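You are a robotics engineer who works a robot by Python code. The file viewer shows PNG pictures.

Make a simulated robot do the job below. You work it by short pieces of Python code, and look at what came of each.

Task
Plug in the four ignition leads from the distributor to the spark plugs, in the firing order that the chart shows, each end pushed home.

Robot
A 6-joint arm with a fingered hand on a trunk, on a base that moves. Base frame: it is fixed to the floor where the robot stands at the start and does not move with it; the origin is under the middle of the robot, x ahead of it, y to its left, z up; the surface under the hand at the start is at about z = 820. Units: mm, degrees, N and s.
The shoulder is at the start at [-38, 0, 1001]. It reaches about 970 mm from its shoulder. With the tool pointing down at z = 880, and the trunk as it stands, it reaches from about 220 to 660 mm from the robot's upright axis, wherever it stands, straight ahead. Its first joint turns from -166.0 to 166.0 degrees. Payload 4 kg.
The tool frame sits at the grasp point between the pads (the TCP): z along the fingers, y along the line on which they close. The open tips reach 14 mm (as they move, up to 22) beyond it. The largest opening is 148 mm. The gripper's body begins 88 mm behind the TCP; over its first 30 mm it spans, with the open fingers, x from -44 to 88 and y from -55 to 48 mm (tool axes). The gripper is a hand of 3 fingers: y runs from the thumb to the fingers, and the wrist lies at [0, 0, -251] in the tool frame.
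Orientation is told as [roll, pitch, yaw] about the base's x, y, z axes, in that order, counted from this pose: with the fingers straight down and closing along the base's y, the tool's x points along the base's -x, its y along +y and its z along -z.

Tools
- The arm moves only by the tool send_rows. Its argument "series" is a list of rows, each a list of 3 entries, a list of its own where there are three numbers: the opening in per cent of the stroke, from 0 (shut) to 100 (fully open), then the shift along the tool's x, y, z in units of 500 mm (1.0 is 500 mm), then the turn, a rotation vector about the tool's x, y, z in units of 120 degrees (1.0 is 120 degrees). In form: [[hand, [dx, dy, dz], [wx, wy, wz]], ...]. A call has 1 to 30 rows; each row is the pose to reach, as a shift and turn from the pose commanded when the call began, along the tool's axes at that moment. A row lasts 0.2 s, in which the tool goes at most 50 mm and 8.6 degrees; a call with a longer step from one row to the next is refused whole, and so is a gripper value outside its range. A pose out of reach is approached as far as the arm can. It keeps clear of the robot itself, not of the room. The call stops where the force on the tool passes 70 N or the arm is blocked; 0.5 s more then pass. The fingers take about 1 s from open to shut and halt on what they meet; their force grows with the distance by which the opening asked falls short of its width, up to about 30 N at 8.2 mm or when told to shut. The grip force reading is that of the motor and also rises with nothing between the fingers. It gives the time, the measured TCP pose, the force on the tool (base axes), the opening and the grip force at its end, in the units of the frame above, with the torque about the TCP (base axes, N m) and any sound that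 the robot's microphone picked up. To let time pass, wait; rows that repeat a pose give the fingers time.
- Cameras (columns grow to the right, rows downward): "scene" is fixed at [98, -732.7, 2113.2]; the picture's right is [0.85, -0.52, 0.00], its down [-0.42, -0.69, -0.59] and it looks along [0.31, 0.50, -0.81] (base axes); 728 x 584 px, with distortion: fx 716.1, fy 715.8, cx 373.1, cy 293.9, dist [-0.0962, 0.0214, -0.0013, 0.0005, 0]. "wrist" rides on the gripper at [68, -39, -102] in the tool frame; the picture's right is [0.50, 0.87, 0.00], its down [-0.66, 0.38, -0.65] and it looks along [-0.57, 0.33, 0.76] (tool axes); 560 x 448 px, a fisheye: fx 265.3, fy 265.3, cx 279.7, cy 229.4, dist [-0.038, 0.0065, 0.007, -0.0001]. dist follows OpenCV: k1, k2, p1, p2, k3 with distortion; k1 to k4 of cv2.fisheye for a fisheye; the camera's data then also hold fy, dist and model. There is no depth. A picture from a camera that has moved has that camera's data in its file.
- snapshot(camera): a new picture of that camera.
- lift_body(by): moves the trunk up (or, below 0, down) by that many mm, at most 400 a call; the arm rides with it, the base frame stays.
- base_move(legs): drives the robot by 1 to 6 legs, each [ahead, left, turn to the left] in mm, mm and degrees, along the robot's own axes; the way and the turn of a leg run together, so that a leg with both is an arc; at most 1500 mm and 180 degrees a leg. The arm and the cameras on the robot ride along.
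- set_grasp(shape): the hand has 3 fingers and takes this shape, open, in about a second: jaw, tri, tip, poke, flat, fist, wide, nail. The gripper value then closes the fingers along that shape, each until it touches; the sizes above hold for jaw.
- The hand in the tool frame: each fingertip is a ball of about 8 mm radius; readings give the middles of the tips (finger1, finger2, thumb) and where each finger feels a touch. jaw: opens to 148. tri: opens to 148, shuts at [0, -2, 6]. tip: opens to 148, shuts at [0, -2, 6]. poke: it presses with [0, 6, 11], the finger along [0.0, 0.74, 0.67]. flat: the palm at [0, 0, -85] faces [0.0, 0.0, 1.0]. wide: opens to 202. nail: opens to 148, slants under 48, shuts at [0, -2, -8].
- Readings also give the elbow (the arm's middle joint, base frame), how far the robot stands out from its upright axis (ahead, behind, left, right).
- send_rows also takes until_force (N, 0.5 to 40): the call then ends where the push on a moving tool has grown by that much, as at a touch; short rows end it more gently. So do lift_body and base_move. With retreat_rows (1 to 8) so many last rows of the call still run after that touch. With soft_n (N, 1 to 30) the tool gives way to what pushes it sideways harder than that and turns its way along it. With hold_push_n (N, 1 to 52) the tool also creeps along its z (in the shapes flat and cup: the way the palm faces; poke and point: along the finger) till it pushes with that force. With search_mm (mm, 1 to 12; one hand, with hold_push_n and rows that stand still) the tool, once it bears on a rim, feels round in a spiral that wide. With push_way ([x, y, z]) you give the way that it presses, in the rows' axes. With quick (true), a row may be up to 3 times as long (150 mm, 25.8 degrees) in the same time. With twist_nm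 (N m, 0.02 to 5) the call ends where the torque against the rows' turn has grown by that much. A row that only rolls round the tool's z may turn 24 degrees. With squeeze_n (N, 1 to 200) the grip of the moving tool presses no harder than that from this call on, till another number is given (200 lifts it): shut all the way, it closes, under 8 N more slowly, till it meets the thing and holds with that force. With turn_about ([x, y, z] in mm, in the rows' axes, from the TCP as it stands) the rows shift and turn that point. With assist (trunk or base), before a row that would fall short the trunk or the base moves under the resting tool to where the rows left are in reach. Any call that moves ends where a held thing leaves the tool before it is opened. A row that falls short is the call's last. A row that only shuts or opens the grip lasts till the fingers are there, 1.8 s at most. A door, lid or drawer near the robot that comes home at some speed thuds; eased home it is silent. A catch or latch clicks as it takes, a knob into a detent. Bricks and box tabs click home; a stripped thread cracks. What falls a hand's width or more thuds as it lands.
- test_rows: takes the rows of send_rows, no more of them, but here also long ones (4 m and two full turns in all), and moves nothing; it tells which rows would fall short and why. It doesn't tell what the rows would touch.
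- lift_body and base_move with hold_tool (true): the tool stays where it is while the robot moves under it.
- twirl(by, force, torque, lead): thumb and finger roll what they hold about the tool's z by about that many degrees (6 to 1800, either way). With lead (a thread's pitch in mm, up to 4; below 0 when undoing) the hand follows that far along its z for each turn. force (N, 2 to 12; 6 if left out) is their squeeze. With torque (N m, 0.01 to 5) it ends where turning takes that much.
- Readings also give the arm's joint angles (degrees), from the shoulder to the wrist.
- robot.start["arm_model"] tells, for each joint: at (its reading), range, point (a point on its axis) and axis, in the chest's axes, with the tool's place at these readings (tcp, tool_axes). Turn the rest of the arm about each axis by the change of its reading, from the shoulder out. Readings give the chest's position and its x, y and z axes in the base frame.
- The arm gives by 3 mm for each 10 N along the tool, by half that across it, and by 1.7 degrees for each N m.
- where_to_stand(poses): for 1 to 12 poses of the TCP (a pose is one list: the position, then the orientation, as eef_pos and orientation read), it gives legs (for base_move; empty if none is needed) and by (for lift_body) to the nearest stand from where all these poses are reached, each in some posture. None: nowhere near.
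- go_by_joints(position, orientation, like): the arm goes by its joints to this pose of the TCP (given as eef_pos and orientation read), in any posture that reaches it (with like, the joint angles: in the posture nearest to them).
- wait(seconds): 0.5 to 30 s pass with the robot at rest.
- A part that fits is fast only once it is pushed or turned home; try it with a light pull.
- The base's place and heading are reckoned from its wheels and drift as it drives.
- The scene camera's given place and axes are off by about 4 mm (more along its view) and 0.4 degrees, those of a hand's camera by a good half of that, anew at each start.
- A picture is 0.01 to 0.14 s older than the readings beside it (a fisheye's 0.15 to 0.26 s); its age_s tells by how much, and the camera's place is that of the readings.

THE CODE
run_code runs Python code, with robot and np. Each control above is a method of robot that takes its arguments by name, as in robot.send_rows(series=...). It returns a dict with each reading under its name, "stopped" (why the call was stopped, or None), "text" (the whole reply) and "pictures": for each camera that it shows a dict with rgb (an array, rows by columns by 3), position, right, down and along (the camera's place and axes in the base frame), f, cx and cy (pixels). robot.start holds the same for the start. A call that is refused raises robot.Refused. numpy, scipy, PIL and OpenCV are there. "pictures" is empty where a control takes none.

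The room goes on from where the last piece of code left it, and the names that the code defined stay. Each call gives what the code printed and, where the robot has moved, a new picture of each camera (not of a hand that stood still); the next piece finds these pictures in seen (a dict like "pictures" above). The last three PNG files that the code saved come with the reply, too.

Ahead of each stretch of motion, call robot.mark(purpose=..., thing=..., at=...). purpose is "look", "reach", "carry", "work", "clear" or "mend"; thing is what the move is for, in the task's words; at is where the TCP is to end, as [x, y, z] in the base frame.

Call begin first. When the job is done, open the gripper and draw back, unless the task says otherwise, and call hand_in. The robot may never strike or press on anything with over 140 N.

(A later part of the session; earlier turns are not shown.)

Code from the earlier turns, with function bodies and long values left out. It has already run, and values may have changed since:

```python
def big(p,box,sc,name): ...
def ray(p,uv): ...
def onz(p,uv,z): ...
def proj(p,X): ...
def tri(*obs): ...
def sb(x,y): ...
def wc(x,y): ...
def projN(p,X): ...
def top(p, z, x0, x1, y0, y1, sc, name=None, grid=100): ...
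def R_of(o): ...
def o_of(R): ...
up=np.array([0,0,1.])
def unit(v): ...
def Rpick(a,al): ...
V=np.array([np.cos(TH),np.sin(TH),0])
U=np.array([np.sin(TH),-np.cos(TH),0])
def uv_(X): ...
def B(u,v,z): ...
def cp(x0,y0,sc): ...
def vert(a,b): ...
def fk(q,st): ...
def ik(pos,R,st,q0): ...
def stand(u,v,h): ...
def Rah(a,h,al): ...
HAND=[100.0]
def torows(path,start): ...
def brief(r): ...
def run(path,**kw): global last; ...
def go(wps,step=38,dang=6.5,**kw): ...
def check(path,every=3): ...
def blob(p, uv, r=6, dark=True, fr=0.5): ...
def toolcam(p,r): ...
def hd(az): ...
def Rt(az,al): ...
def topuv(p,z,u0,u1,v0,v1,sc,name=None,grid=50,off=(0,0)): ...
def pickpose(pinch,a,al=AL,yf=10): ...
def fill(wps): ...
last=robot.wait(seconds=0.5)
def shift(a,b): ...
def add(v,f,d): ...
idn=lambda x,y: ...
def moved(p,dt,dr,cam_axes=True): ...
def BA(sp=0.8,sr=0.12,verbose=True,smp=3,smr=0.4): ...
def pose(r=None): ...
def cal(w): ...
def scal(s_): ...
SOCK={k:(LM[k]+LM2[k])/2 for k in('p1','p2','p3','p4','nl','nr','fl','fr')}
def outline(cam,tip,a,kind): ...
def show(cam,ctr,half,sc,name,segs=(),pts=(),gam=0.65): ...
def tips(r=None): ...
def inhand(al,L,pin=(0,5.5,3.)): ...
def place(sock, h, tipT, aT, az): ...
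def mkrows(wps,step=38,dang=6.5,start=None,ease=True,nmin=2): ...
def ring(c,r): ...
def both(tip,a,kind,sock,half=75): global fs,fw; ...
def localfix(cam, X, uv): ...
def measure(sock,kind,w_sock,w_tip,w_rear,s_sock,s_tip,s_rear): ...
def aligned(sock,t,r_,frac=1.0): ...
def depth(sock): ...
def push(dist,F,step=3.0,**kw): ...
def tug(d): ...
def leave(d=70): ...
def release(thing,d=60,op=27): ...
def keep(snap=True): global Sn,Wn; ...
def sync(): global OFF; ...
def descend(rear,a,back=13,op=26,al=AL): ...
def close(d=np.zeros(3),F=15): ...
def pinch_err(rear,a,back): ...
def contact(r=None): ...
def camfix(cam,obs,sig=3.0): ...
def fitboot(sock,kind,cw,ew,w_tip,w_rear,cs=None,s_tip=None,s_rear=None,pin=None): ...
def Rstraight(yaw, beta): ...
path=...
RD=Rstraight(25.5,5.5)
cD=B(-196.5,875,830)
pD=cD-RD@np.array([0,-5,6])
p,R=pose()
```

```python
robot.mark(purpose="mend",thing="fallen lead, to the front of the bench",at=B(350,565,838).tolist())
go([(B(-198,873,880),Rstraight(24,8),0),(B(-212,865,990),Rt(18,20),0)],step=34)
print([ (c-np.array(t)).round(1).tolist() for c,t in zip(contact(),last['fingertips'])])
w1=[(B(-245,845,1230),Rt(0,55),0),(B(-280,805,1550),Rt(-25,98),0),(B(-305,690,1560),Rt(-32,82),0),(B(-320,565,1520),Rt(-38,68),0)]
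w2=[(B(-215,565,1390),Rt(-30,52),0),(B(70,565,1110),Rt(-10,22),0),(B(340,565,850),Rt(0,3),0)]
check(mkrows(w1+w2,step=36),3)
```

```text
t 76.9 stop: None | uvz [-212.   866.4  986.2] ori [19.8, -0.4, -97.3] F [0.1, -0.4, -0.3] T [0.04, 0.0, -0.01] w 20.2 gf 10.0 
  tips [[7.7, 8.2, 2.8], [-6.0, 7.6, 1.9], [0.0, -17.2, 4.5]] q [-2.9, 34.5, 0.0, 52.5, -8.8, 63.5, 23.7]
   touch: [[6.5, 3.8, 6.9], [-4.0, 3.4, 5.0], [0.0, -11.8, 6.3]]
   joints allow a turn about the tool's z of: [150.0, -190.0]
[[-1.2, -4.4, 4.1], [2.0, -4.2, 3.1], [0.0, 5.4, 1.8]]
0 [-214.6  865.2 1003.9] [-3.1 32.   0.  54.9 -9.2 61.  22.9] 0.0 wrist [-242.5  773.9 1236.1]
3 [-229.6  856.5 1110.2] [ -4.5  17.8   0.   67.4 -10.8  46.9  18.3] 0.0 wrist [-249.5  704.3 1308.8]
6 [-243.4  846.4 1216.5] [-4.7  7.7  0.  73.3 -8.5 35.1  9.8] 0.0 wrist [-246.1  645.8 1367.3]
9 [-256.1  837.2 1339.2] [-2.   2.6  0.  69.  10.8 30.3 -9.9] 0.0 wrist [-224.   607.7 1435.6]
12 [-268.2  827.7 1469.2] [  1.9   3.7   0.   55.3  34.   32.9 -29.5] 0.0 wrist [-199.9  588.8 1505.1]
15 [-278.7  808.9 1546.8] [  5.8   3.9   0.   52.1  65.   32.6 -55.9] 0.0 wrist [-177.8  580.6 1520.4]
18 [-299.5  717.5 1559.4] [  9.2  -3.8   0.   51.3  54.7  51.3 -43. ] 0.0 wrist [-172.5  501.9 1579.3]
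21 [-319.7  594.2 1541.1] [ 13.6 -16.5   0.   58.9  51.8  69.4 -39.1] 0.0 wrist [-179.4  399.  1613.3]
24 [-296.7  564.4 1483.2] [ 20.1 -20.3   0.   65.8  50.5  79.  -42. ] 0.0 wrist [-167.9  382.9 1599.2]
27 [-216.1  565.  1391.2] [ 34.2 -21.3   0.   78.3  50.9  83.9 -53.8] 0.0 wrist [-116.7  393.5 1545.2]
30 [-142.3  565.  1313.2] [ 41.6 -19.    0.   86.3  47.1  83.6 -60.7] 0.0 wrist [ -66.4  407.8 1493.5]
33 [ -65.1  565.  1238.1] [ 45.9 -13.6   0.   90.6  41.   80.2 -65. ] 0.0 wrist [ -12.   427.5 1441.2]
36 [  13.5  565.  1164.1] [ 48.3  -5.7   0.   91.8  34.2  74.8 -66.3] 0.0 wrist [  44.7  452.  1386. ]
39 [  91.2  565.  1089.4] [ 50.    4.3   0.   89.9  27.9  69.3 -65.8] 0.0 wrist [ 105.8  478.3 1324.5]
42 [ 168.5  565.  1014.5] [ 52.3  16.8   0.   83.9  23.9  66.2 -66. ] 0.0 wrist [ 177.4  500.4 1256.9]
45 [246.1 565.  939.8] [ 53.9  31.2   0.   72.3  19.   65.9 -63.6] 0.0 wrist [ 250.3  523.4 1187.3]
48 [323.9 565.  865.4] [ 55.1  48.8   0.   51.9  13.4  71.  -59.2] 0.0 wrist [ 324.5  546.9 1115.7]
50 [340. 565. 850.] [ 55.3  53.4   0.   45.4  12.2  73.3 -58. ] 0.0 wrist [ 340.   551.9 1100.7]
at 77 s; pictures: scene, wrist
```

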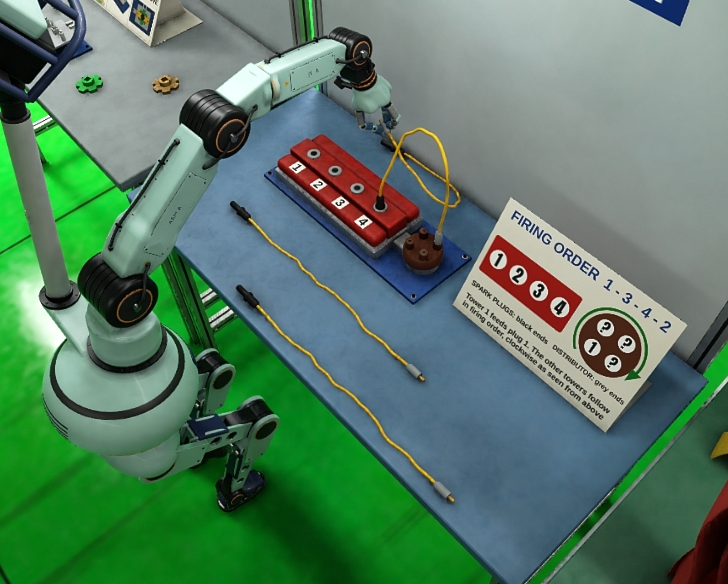

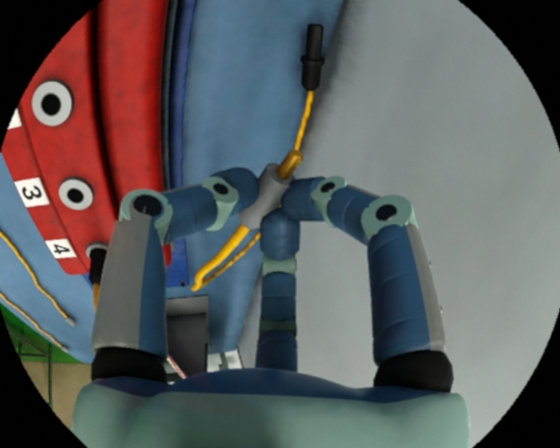

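```python
robot.mark(purpose="mend",thing="grey end of the fallen lead, to the front of the engine",at=B(-300,575,841).tolist())
path=mkrows(fill([(B(-300,800,1010),None,0),(B(-335,660,975),None,0),(B(-310,585,885),None,0),(B(-300,575,841),Rt(0,2),0)]),step=40)
print(len(path))
run(path,squeeze_n=8)
print([ (c-np.array(t)).round(1).tolist() for c,t in zip(contact(),last['fingertips'])])
```

```text
13
t 80.3 stop: None | uvz [-299.   573.3  840.2] ori [2.3, -0.1, -78.8] F [0.1, 1.3, 2.4] T [-0.04, 0.01, 0.01] w 18.5 gf 7.6 
  tips [[7.7, 8.2, 2.8], [-6.0, 7.6, 1.9], [0.0, -17.2, 4.5]] q [-12.6, 11.7, 0.0, 117.6, -4.9, 37.7, 16.0]
   touch: [[6.5, 4.0, 8.1], [-5.5, 3.1, 6.2], [0.1, -10.9, 7.2]]
   joints allow a turn about the tool's z of: [150.0, -180.0]
[[-1.2, -4.2, 5.3], [0.5, -4.5, 4.3], [0.1, 6.3, 2.7]]
at 80 s; pictures: scene, wrist
```

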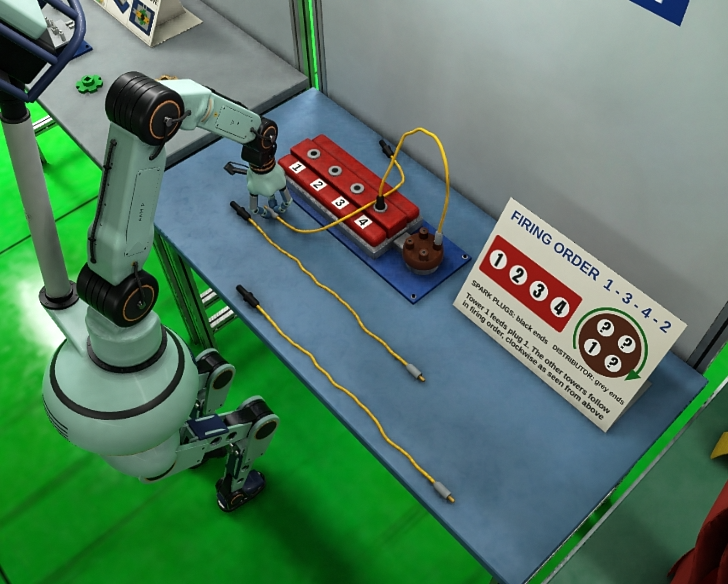

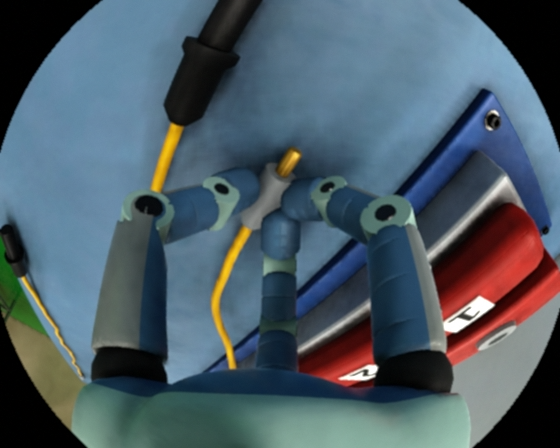

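```python
keep(False);sync()
big(Sn,(240,110,460,270),5,'b.png')
p,R=pose()
pG,RG=pickpose(B(-292,568,830.5),-U,yf=13)
l1=[(p+up*1,R,20),(p+up*3,R,26),(p+up*14,R,27)]
HAND[0]=27
path=l1+mkrows(fill([(p+up*45,None,27),(pG+up*55,RG,26)]),step=30,dang=7.5,start=l1[-1][:2]);HAND[0]=0
check(path)
robot.mark(purpose="reach",thing="grey end of the lead for plug 3",at=pG.tolist())
run(path);keep();sync()
topuv(cal(Wn),830.5,-350,-200,510,630,7,'a.png',grid=10);
```

```text
cam in tool [  68.7  -39.5 -101.4] # 15
0 [-299.7  573.1  840.6] [-12.7  11.5   0.  117.6  -5.   37.7  16.1] 0.0 wrist [-300.1  563.1 1091.4]
3 [-299.7  573.1  854.8] [-11.6  10.6   0.  115.9  -1.4  41.5  15.1] 0.0 wrist [-293.1  570.2 1105.7]
6 [-299.7  573.1  862.8] [ -4.5  13.7   0.  110.3  15.5  52.1  14.3] 0.0 wrist [-245.2  604.5 1105.9]
9 [-299.7  573.1  872. ] [  2.4  16.7   0.  107.6  29.2  61.1  17.7] 0.0 wrist [-192.2  620.9 1093.8]
12 [-299.7  573.1  882. ] [  8.7  19.    0.  108.3  41.8  67.8  23. ] 0.0 wrist [-142.   616.9 1072.3]
15 [-297.1  570.9  893.1] [ 14.5  20.1   0.  112.5  54.1  72.5  28.6] 0.0 wrist [ -99.4  590.8 1046.4]
18 [-293.8  568.   899.7] [ 17.6  20.2   0.  116.2  60.6  74.5  31.5] 0.0 wrist [ -80.9  568.  1032.7]
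t 85.0 stop: None | uvz [-294.1  569.2  900.3] ori [-58.3, -0.2, -169.0] F [-0.2, -0.2, 0.0] T [-0.02, -0.03, 0.0] w 41.3 gf 0.0 
  tips [[24.0, 14.5, 4.7], [-23.3, 13.7, 5.2], [-0.3, -28.4, 5.9]] q [17.5, 20.3, 0.0, 116.0, 60.7, 74.7, 31.7]
   joints allow a turn about the tool's z of: [140.0, -200.0]
cam in tool [  68.1  -40.3 -101.9] # 16
at 85 s; pictures: scene, wrist, b.png, a.png
```

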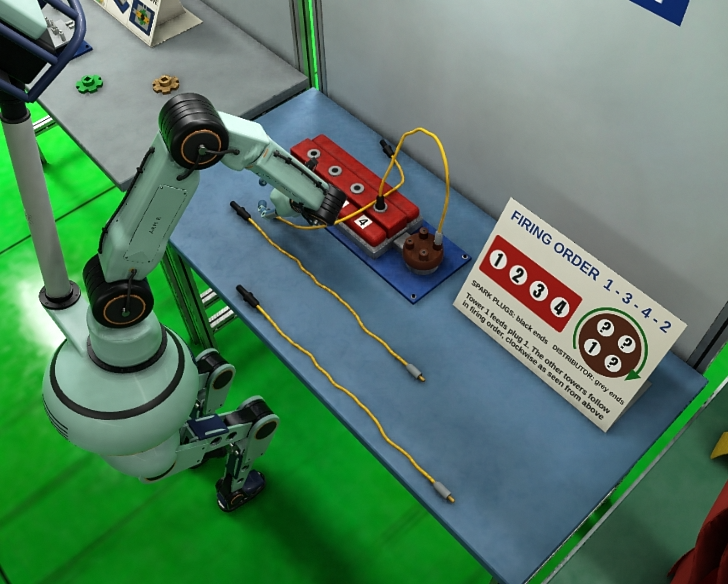

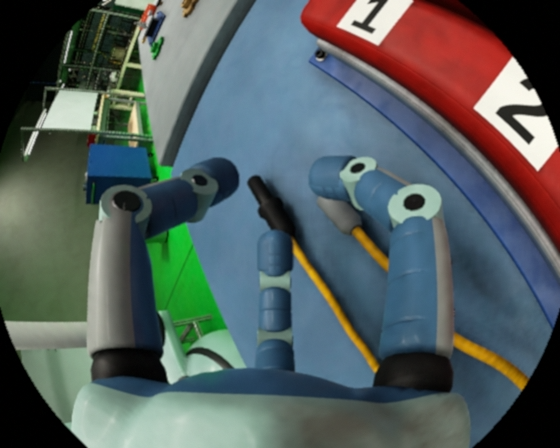

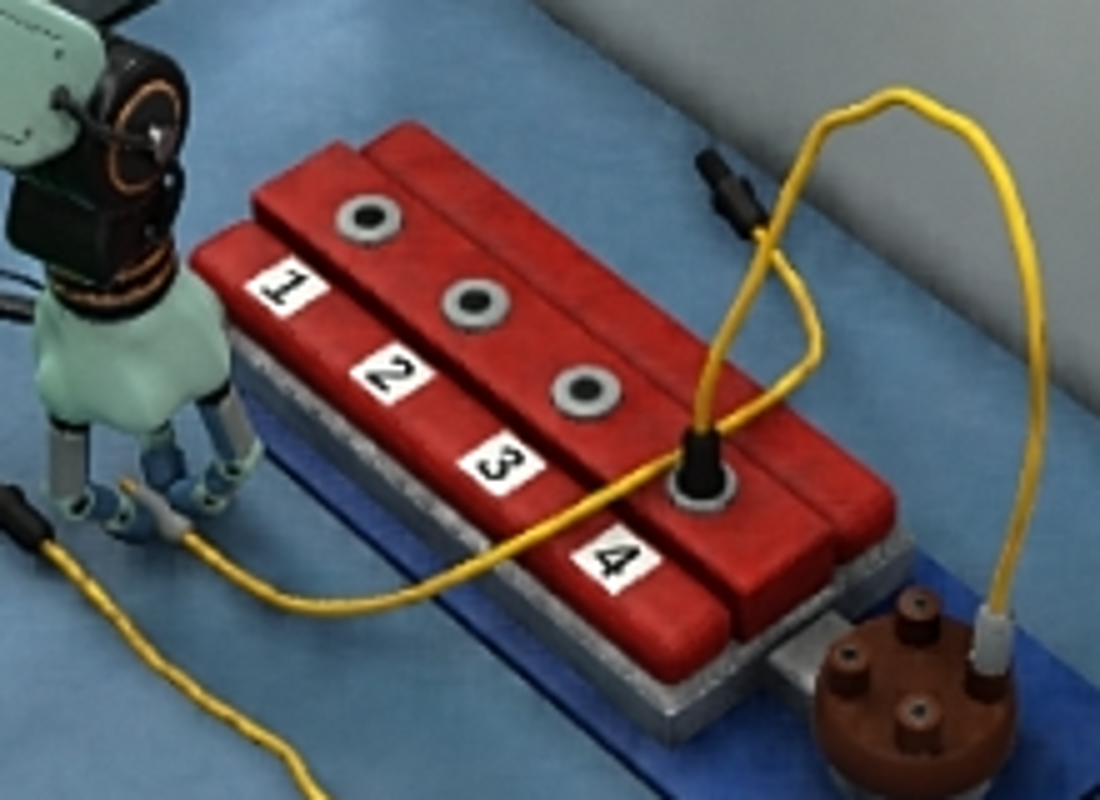

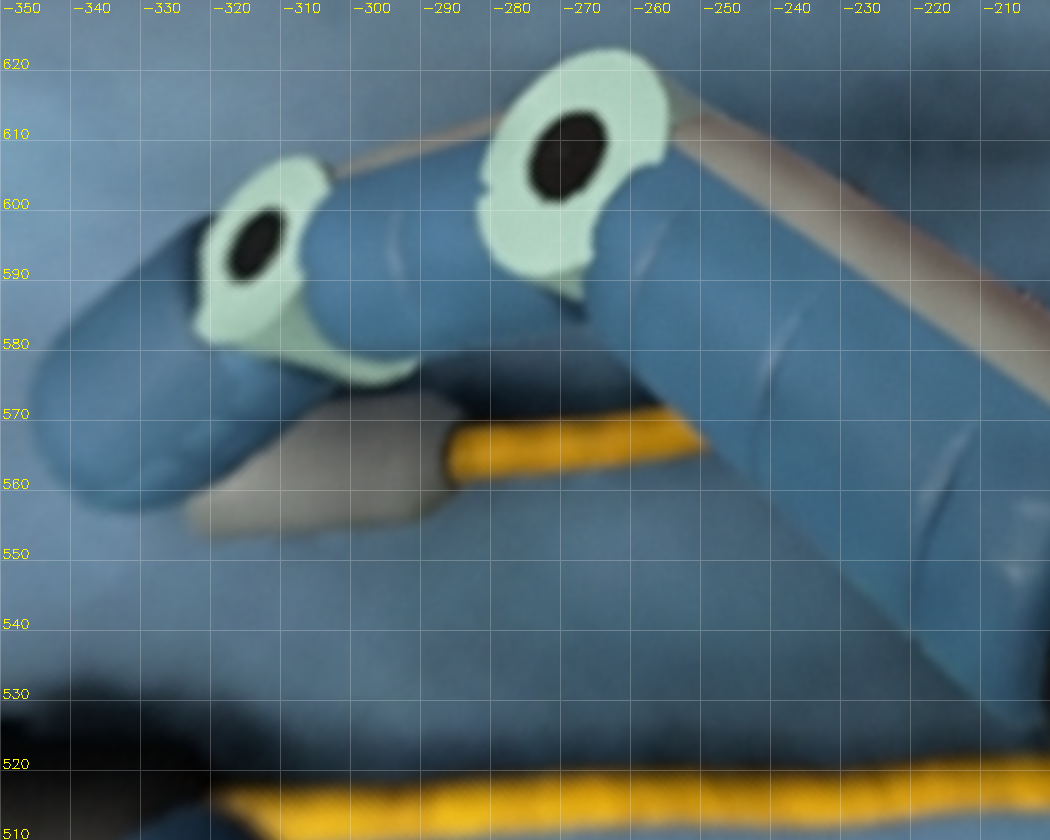

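```python
aG=unit(B(-.996,-.085,0));rG=B(-284,565.5,830.5)
descend(rG,aG,back=13);keep();sync()
f_=show(cal(Wn),rG+aG*22,80,6,'c.png',outline(cal(Wn),rG+50.5*aG,aG,'g'),tips());
```

```text
t 88.2 stop: stopped in row 8: the force on the tool changed by as much as was asked; the commanded pose now lies on the row's line, as far along as the tool got | uvz [-296.7  563.8  844.1] ori [-58.0, 0.2, -164.3] F [0.0, -1.8, 2.7] T [0.02, -0.01, -0.02] w 40.2 gf 0.1 
  tips [[24.1, 12.5, 5.9], [-24.1, 13.1, 6.6], [-0.3, -28.4, 5.9]] q [16.3, 28.3, 0.0, 114.2, 59.6, 72.6, 24.8]
   touch: [[26.8, 20.0, 11.3], [-27.1, 21.2, 10.9], -]
   joints allow a turn about the tool's z of: [140.0, -190.0]
   stopped in row 8: the force on the tool changed by as much as was asked; the commanded pose now lies on the row's line, as far along as the tool got
cam in tool [  66.   -38.8 -101.8] # 17
at 88 s; pictures: scene, wrist, c.png
```

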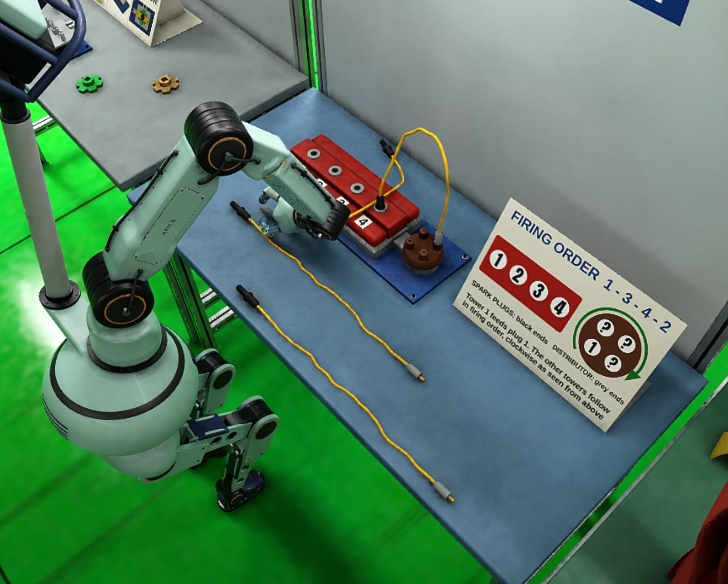

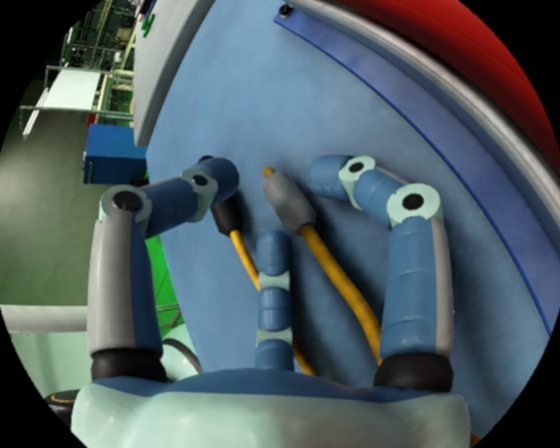

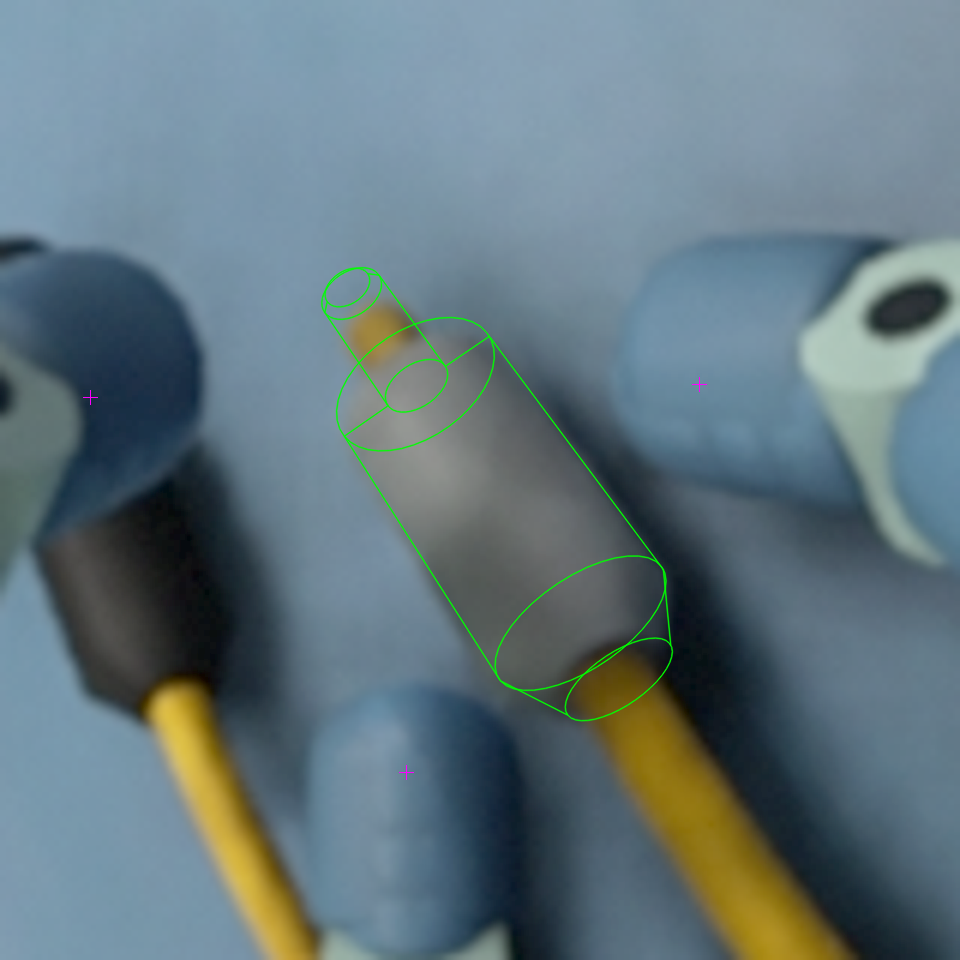

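```python
e=pinch_err(B(-282,567,833),aG,13)
close(np.clip(e,-3,3));keep();sync()
print([ (c-np.array(t)).round(1).tolist() for c,t in zip(contact(),last['fingertips'])])
def Rup(az,el):
    # thumb on top, hand heading az, pitched up by el
    a=hd(az);return Rpick(a,-el)
p,R=pose()
w1=[(p+up*50,R,0),(B(-290,640,1200),Rup(-75,-15),0),(B(-285,720,1560),Rup(-50,18),0)]
w2=[(B(-300,570,1545),Rup(-45,10),0)]
ph,Rh=place(SOCK['fl'],22,*inhand(28,38,(0,4.5,3.2)),45)
w3=[(B(-215,560,1400),None,0),(B(-40,570,1200),None,0),(B(50,640,1050),None,0),(ph,Rh,0)]
check(mkrows(fill(w1+w2+w3),step=36),3)
```

```text
pinch error [0.  3.9 0. ]
t 90.6 stop: None | uvz [-298.6  566.3  837.9] ori [-58.1, 0.2, -163.9] F [-1.3, 0.4, 0.6] T [0.0, -0.01, 0.02] w 12.2 gf 15.0 
  tips [[11.4, 6.4, 4.8], [-13.9, 7.3, 5.7], [-0.3, -6.6, 3.6]] q [16.0, 29.3, 0.0, 113.0, 59.3, 72.7, 24.9]
   touch: [[7.5, 6.0, 3.9], [-8.9, 7.1, 5.5], [-0.5, -3.4, 7.4]]
   joints allow a turn about the tool's z of: [140.0, -190.0]
cam in tool [  68.4  -40.1 -104.2] # 18
[[-3.9, -0.4, -0.9], [5.0, -0.2, -0.2], [-0.2, 3.2, 3.8]]
0 [-297.2  566.8  855.8] [ 16.1  27.1   0.  113.3  58.8  73.8  26.6] 0.0 wrist [-84.9 585.3 988.4]
3 [-296.7  571.7  949.9] [ 18.1  16.7   0.  113.7  60.4  81.   35.2] 0.0 wrist [ -76.5  575.3 1070.4]
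6 [-294.4  593.6 1042.5] [ 20.3   9.8   0.  110.   65.8  87.6  45.6] 0.0 wrist [ -65.4  573.1 1143. ]
9 [-291.6  622.3 1134.7] [ 21.7   5.5   0.  103.2  72.5  91.6  58. ] 0.0 wrist [ -58.   577.  1214.5]
12 [-289.5  646.6 1229.2] [22.9  2.2  0.  95.8 80.5 92.6 70. ] 0.0 wrist [ -55.1  575.1 1283.6]
15 [-287.7  673.  1346.9] [23.5  0.6  0.  84.6 90.5 89.8 82.9] 0.0 wrist [ -57.9  573.5 1364.5]
18 [-286.1  699.  1464.6] [22.9  1.9  0.  69.3 97.8 81.6 96. ] 0.0 wrist [ -68.8  575.1 1444.6]
21 [-285.2  716.7 1545.1] [ 20.7   3.    0.   60.1 102.6  70.4 101.9] 0.0 wrist [ -87.7  572.7 1488.1]
24 [-288.7  694.3 1558.8] [ 19.7  -4.4   0.   69.4 104.9  64.5  98.6] 0.0 wrist [-107.5  534.9 1490.1]
27 [-301.4  575.2 1547.7] [ 28.6 -23.9   0.   88.4 101.8  70.1 102.8] 0.0 wrist [-125.5  402.5 1500.4]
30 [-270.9  566.  1494.5] [ 39.6 -20.1   0.   86.9  96.8  87.7  95.3] 0.0 wrist [ -77.3  406.2 1494.5]
33 [-216.   560.1 1401.4] [ 47.  -14.3   0.   88.6  86.6 101.7  76.5] 0.0 wrist [ -15.6  419.7 1457.7]
36 [-157.3  557.7 1331.1] [ 50.3  -7.7   0.   84.7  72.7 107.1  59.3] 0.0 wrist [  31.9  436.6 1443. ]
39 [ -92.7  560.8 1264.1] [ 51.2  -1.8   0.   80.8  58.  105.6  42.5] 0.0 wrist [  68.4  456.9 1426.1]
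42 [ -37.   570.9 1195.6] [49.1  1.8  0.  80.9 44.4 96.6 28.1] 0.0 wrist [  81.7  480.8 1397.6]
45 [  16.1  596.4 1121.2] [44.6  5.3  0.  83.5 32.7 81.3 17.6] 0.0 wrist [  81.8  515.3 1349.5]
48 [  49.9  639.7 1050.4] [37.   9.1  0.  87.  20.9 62.3 14.3] 0.0 wrist [  56.6  562.2 1289.1]
51 [ 47.3 703.5 990.5] [25.7 14.4  0.  88.8  1.9 44.5 24.1] 0.0 wrist [  -5.5  623.7 1222.6]
54 [ 33.9 746.9 961.5] [ 18.8  19.3   0.   87.  -14.2  38.7  36.5] 0.0 wrist [ -49.4  663.6 1183.2]
at 91 s; pictures: scene, wrist
```

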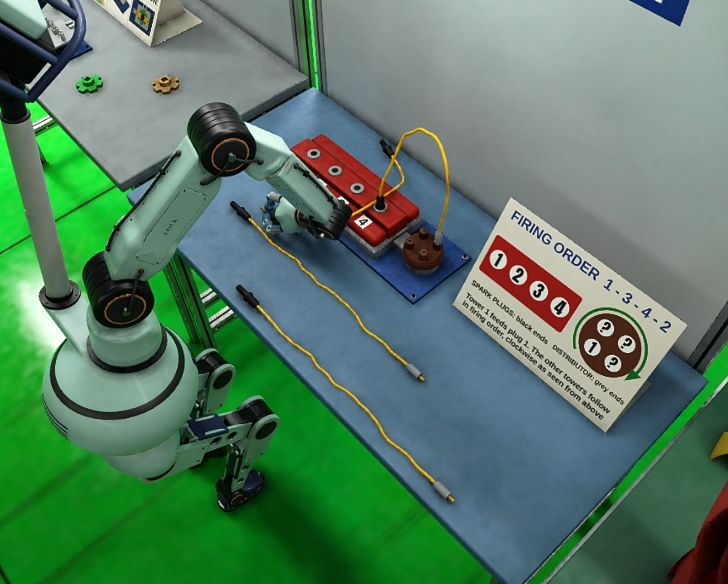

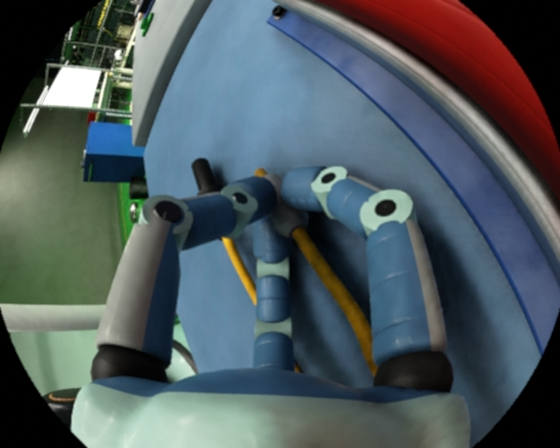

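```python
robot.mark(purpose="carry",thing="lead for plug 3: black end out to the front, grey end to the far left tower",at=ph.tolist())
w1=[(p+up*50,R,0),(B(-295,645,1200),Rup(-75,-15),0),(B(-300,735,1565),Rup(-50,20),0)]
run(mkrows(w1,step=34))
print([ (c-np.array(t)).round(1).tolist() for c,t in zip(contact(),last['fingertips'])])
```

```text
t 95.9 stop: None | uvz [-301.4  735.9 1564.2] ori [-109.6, 0.2, 151.0] F [-0.4, 0.6, -0.7] T [0.01, -0.01, -0.01] w 11.2 gf 15.1 
  tips [[12.0, 7.3, 5.2], [-14.0, 5.8, 5.2], [0.8, -5.5, 2.7]] q [15.0, 2.8, 0.0, 61.6, 107.6, 61.1, 96.2]
   touch: [[6.7, 6.9, 4.5], [-9.3, 7.0, 5.3], [-0.8, 0.0, 5.8]]
   joints allow a turn about the tool's z of: [70.0, -260.0]
[[-5.3, -0.4, -0.7], [4.7, 1.2, 0.1], [-1.6, 5.5, 3.1]]
at 96 s; pictures: scene, wrist
```

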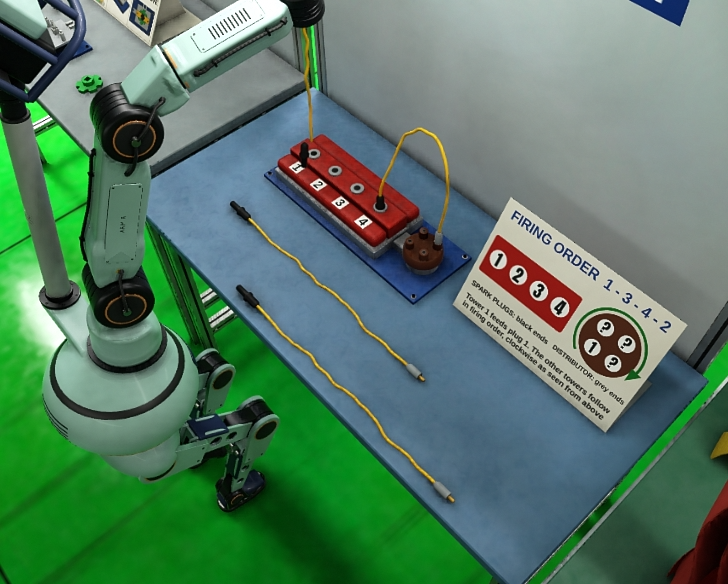

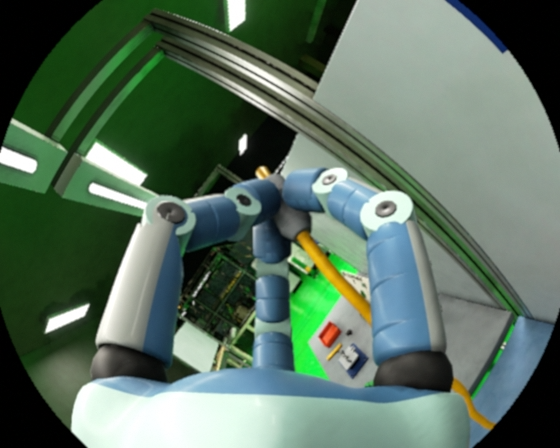

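```python
keep(False);sync()
fb=show(cal(Wn),(280,200),58,9,'b.png',gam=0.7)
big(Sn,(260,0,360,190),6,'a.png')
for z in (910,930,950): print(uv_(onz(scal(Sn),(303,166),z)))
```

```text
cam in tool [  68.5  -37.7 -102.3] # 19
[-299.7  677.8  910. ]
[-282.5  665.8  930. ]
[-265.2  653.8  950. ]
at 96 s; pictures: b.png, a.png
```

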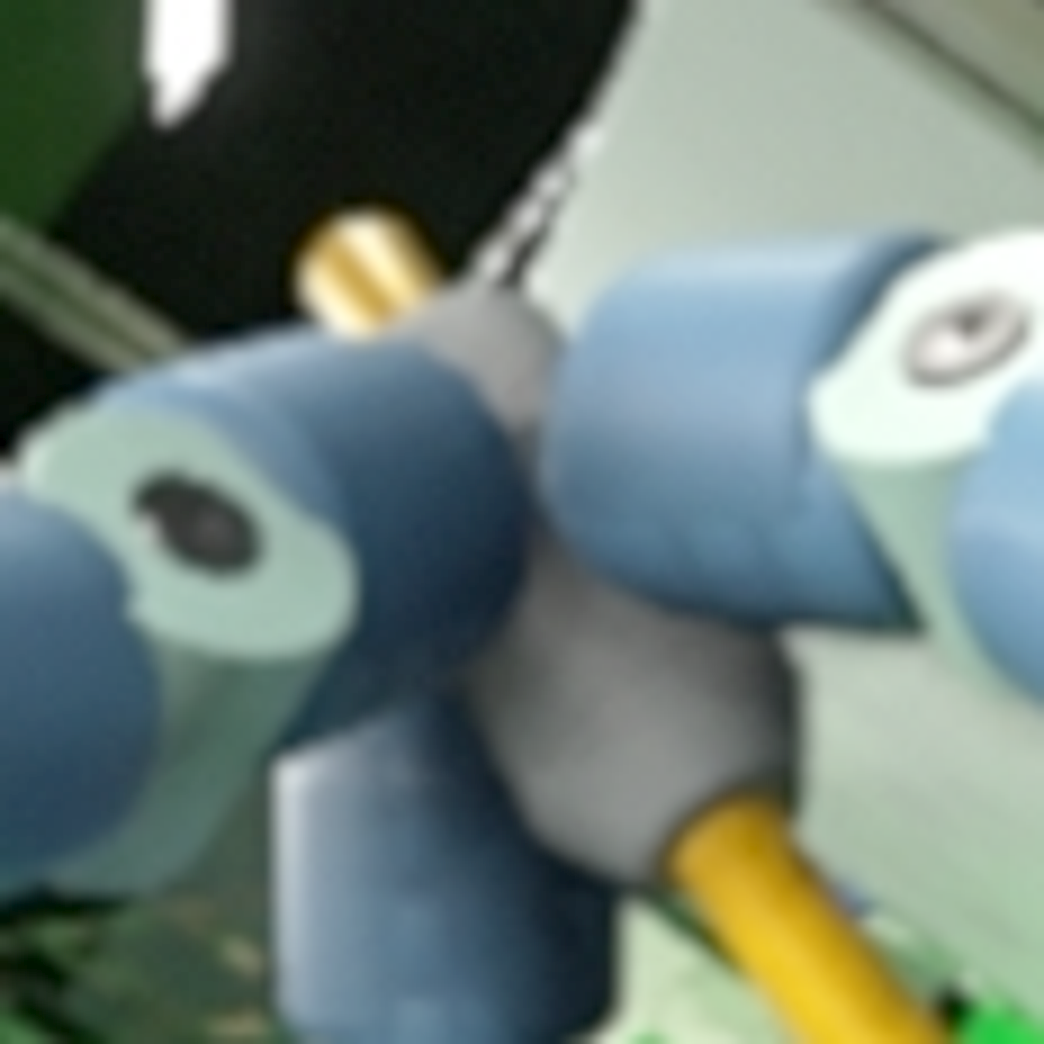

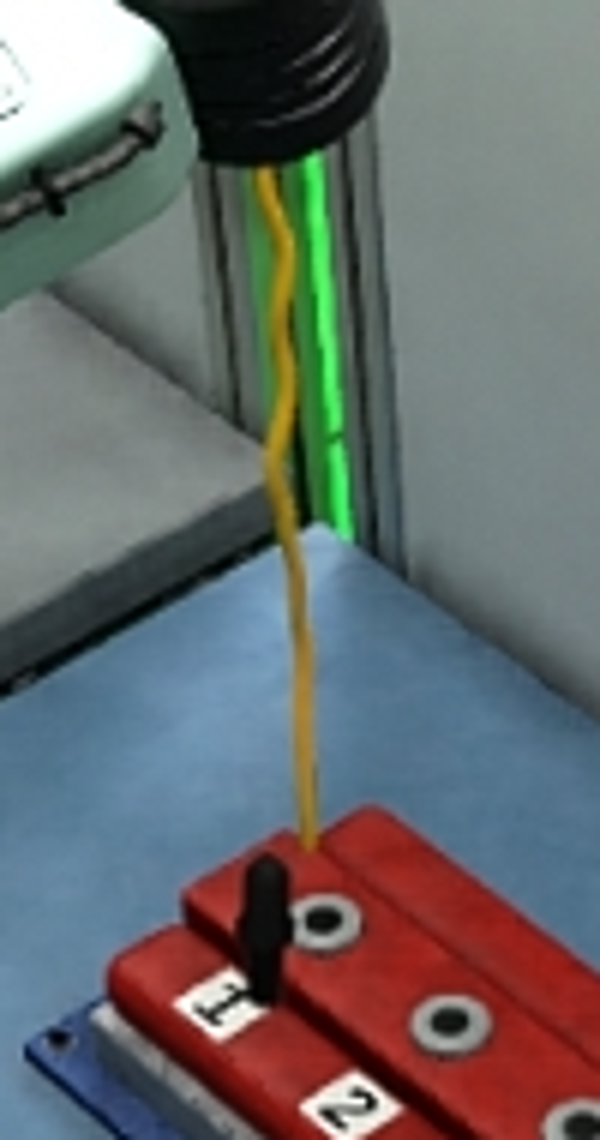

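```python
t_,r_=fitboot(SOCK['fl'],'g',cal(Wn),np.zeros(3),fb(352,252),fb(718,838))
p,R=pose();tipT,aT=R.T@(t_-p),unit(R.T@(t_-r_));print(np.degrees(np.arctan2(-aT[1],aT[2])))
last=robot.wait(seconds=2.0);brief(last);keep();sync()
big(Sn,(260,0,360,190),6,'a.png')
```

```text
res [-0.1  0.  -0.5  0.4 -0.1 -0.8 -1.  -0.5 -0.3]
tip-sock [-364.5    5.5  681.8] len 50.4 lean [-29.8  24.1] tool tip [-1.1 -7.9 37. ] rear [-0.6 16.1 -7.3]
28.435746706281815
t 101.4 stop: None | uvz [-301.3  736.3 1562.5] ori [-109.6, 0.2, 151.0] F [-0.2, 0.2, -0.1] T [0.01, 0.01, 0.02] w 10.6 gf 15.2 
  tips [[12.0, 7.3, 5.2], [-15.0, 7.2, 3.6], [-0.1, -4.9, 4.5]] q [15.0, 2.8, 0.0, 61.7, 107.6, 61.1, 96.1]
   mean force: [0.08, -0.16, -0.59]
   touch: [[6.8, 7.3, 4.5], [-9.4, 7.1, 4.9], [0.3, 0.5, 6.8]]
cam in tool [  68.2  -39.2 -102. ] # 20
at 102 s; pictures: scene, wrist, a.png
```

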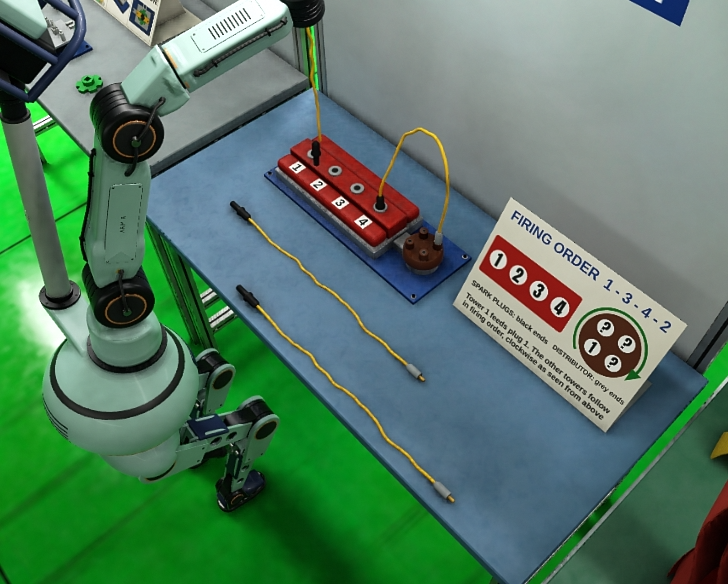

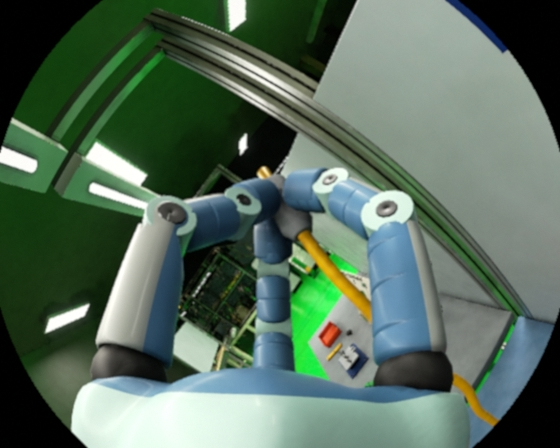

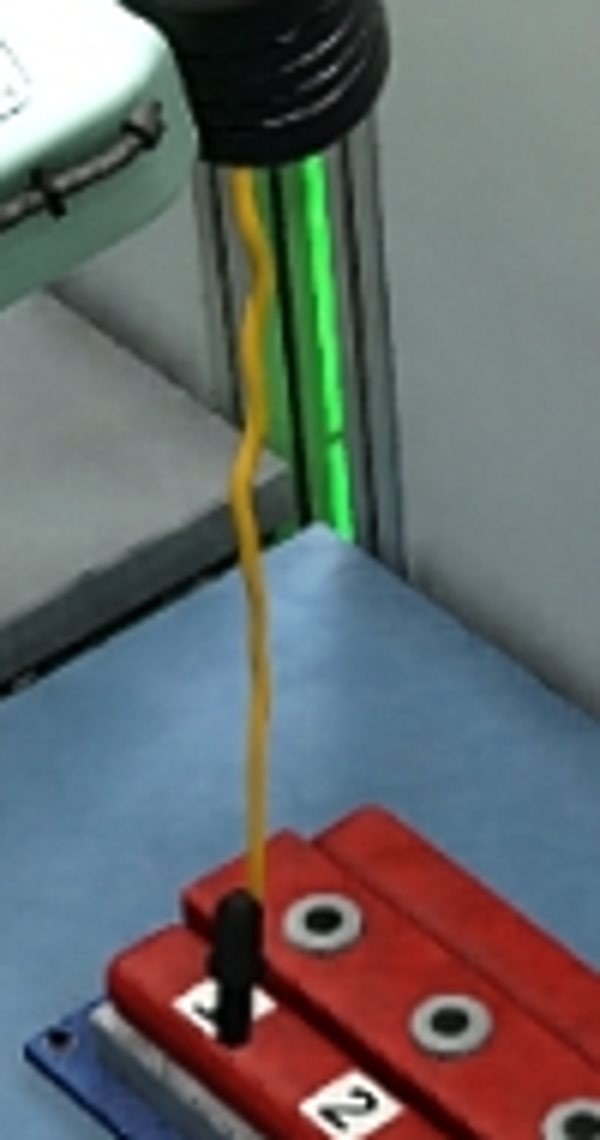

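```python
p,R=pose()
tipT,aT=inhand(26,36,(-0.8,8,5))
ph,Rh=place(SOCK['fl'],24,tipT,aT,15)
path=mkrows(fill([(B(-325,650,1545),Rup(-48,14),0),(B(-310,632,1460),Rup(-47,4),0),(B(-215,605,1355),None,0),(B(-60,590,1195),None,0),(B(25,640,1060),None,0),(ph,Rh,0)]),step=32,dang=7)
check(path,3)
run(path);keep();sync()
print([ (c-np.array(t)).round(1).tolist() for c,t in zip(contact(),last['fingertips'])])
fa=show(cal(Wn),SOCK['fl']+V*-15+U*15,85,6,'a.png',[ring(SOCK[k],r_) for k in('nl','nr','fl','fr') for r_ in(10,)],gam=0.6)
fb=show(cal(Wn),(272,190),58,9,'b.png',gam=0.5)
```

```text
0 [-307.9  716.5 1561.9] [ 15.   -1.2   0.   66.6 107.   61.2  95.5] 0.0 wrist [-126.5  562.7 1481.6]
3 [-324.9  645.7 1535.9] [ 16.2 -14.7   0.   82.3 100.9  61.6  96.7] 0.0 wrist [-143.1  480.9 1483.1]
6 [-302.3  628.7 1443.5] [ 23.3 -17.4   0.   93.4  95.2  71.8  89.7] 0.0 wrist [-112.5  464.7 1435.3]
9 [-239.1  610.3 1378.1] [ 36.4 -10.1   0.   89.9  87.6  93.2  72.7] 0.0 wrist [ -30.6  476.4 1418. ]
12 [-173.5  598.1 1313.6] [ 43.1  -2.3   0.   83.5  75.3 104.3  53.3] 0.0 wrist [  33.6  491.2 1406.7]
15 [-106.8  591.3 1249.4] [ 46.3   4.2   0.   77.8  61.  106.9  32.6] 0.0 wrist [  79.   504.9 1394.4]
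18 [ -50.1  590.9 1181.8] [ 46.5   7.3   0.   77.6  47.3 100.5  12. ] 0.0 wrist [  97.1  516.1 1370.8]
21 [   5.6  613.5 1106.7] [43.9 10.6  0.  79.8 36.6 86.  -5.3] 0.0 wrist [ 101.9  540.  1326.6]
24 [  28.3  657.8 1036.6] [ 37.   12.3   0.   85.6  28.2  64.9 -16.2] 0.0 wrist [  67.3  575.1 1270.3]
27 [ 34.9 725.5 974. ] [ 28.   17.1   0.   88.3  17.9  42.5 -19.8] 0.0 wrist [  17.4  624.  1202.9]
29 [ 34.6 741.9 961.8] [ 26.   18.6   0.   88.3  14.8  38.  -19.2] 0.0 wrist [   6.1  635.6 1187.4]
t 110.9 stop: stopped in row 27: the held thing left the tool; the commanded pose is now the measured one | uvz [  26.3  653.7 1041.2] ori [11.1, 18.4, -107.9] F [-0.4, -0.1, -0.6] T [-0.01, 0.03, 0.0] w 0.1 gf 0.0 
  tips [[9.0, 5.8, 7.4], [-10.4, 5.3, 5.8], [0.4, -4.6, 5.5]] q [37.2, 12.2, 0.0, 84.9, 28.7, 67.1, -15.3]
   joints allow a turn about the tool's z of: [180.0, -150.0]
   stopped in row 27: the held thing left the tool; the commanded pose is now the measured one
cam in tool [  69.1  -39.7 -101.7] # 21
Traceback (most recent call last):
  File "code64", line 8, in <module>
    print([ (c-np.array(t)).round(1).tolist() for c,t in zip(contact(),last['fingertips'])])
                                                             ~~~~~~~^^
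  File "code48", line 5, in contact
    t=[l for l in (r or last)['text'].split('\n') if l.startswith('touch')][0]
      ~~~~~~~~~~~~~~~~~~~~~~~~~~~~~~~~~~~~~~~~~~~~~~~~~~~~~~~~~~~~~~~~~~~~~^^^
IndexError: list index out of range
at 111 s; pictures: scene, wrist
```

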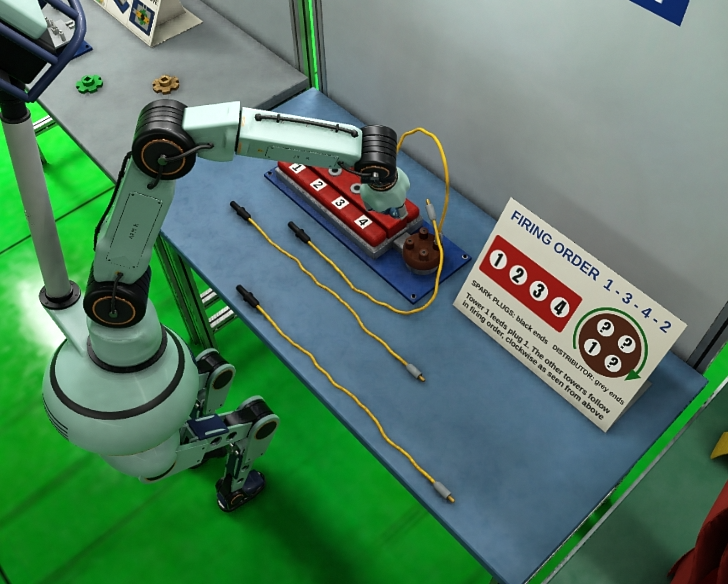

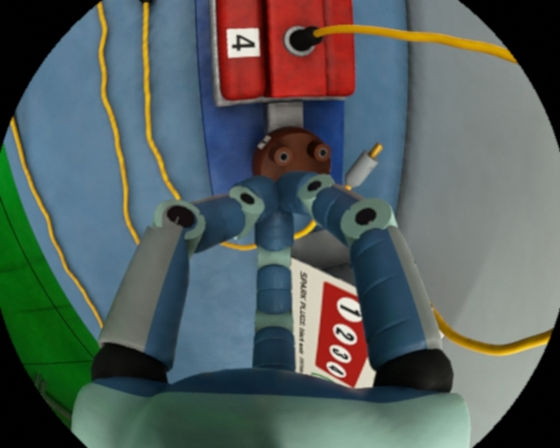

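```python
S6,W6=Sn,Wn
big(Sn,(370,160,490,330),7,'a.png')
topuv(scal(Sn),829,-300,260,480,960,2.2,'b.png',grid=50);
topuv(cal(Wn),829,-300,260,480,960,2.2,'c.png',grid=50);
```

```text
at 111 s; pictures: a.png, b.png, c.png
```

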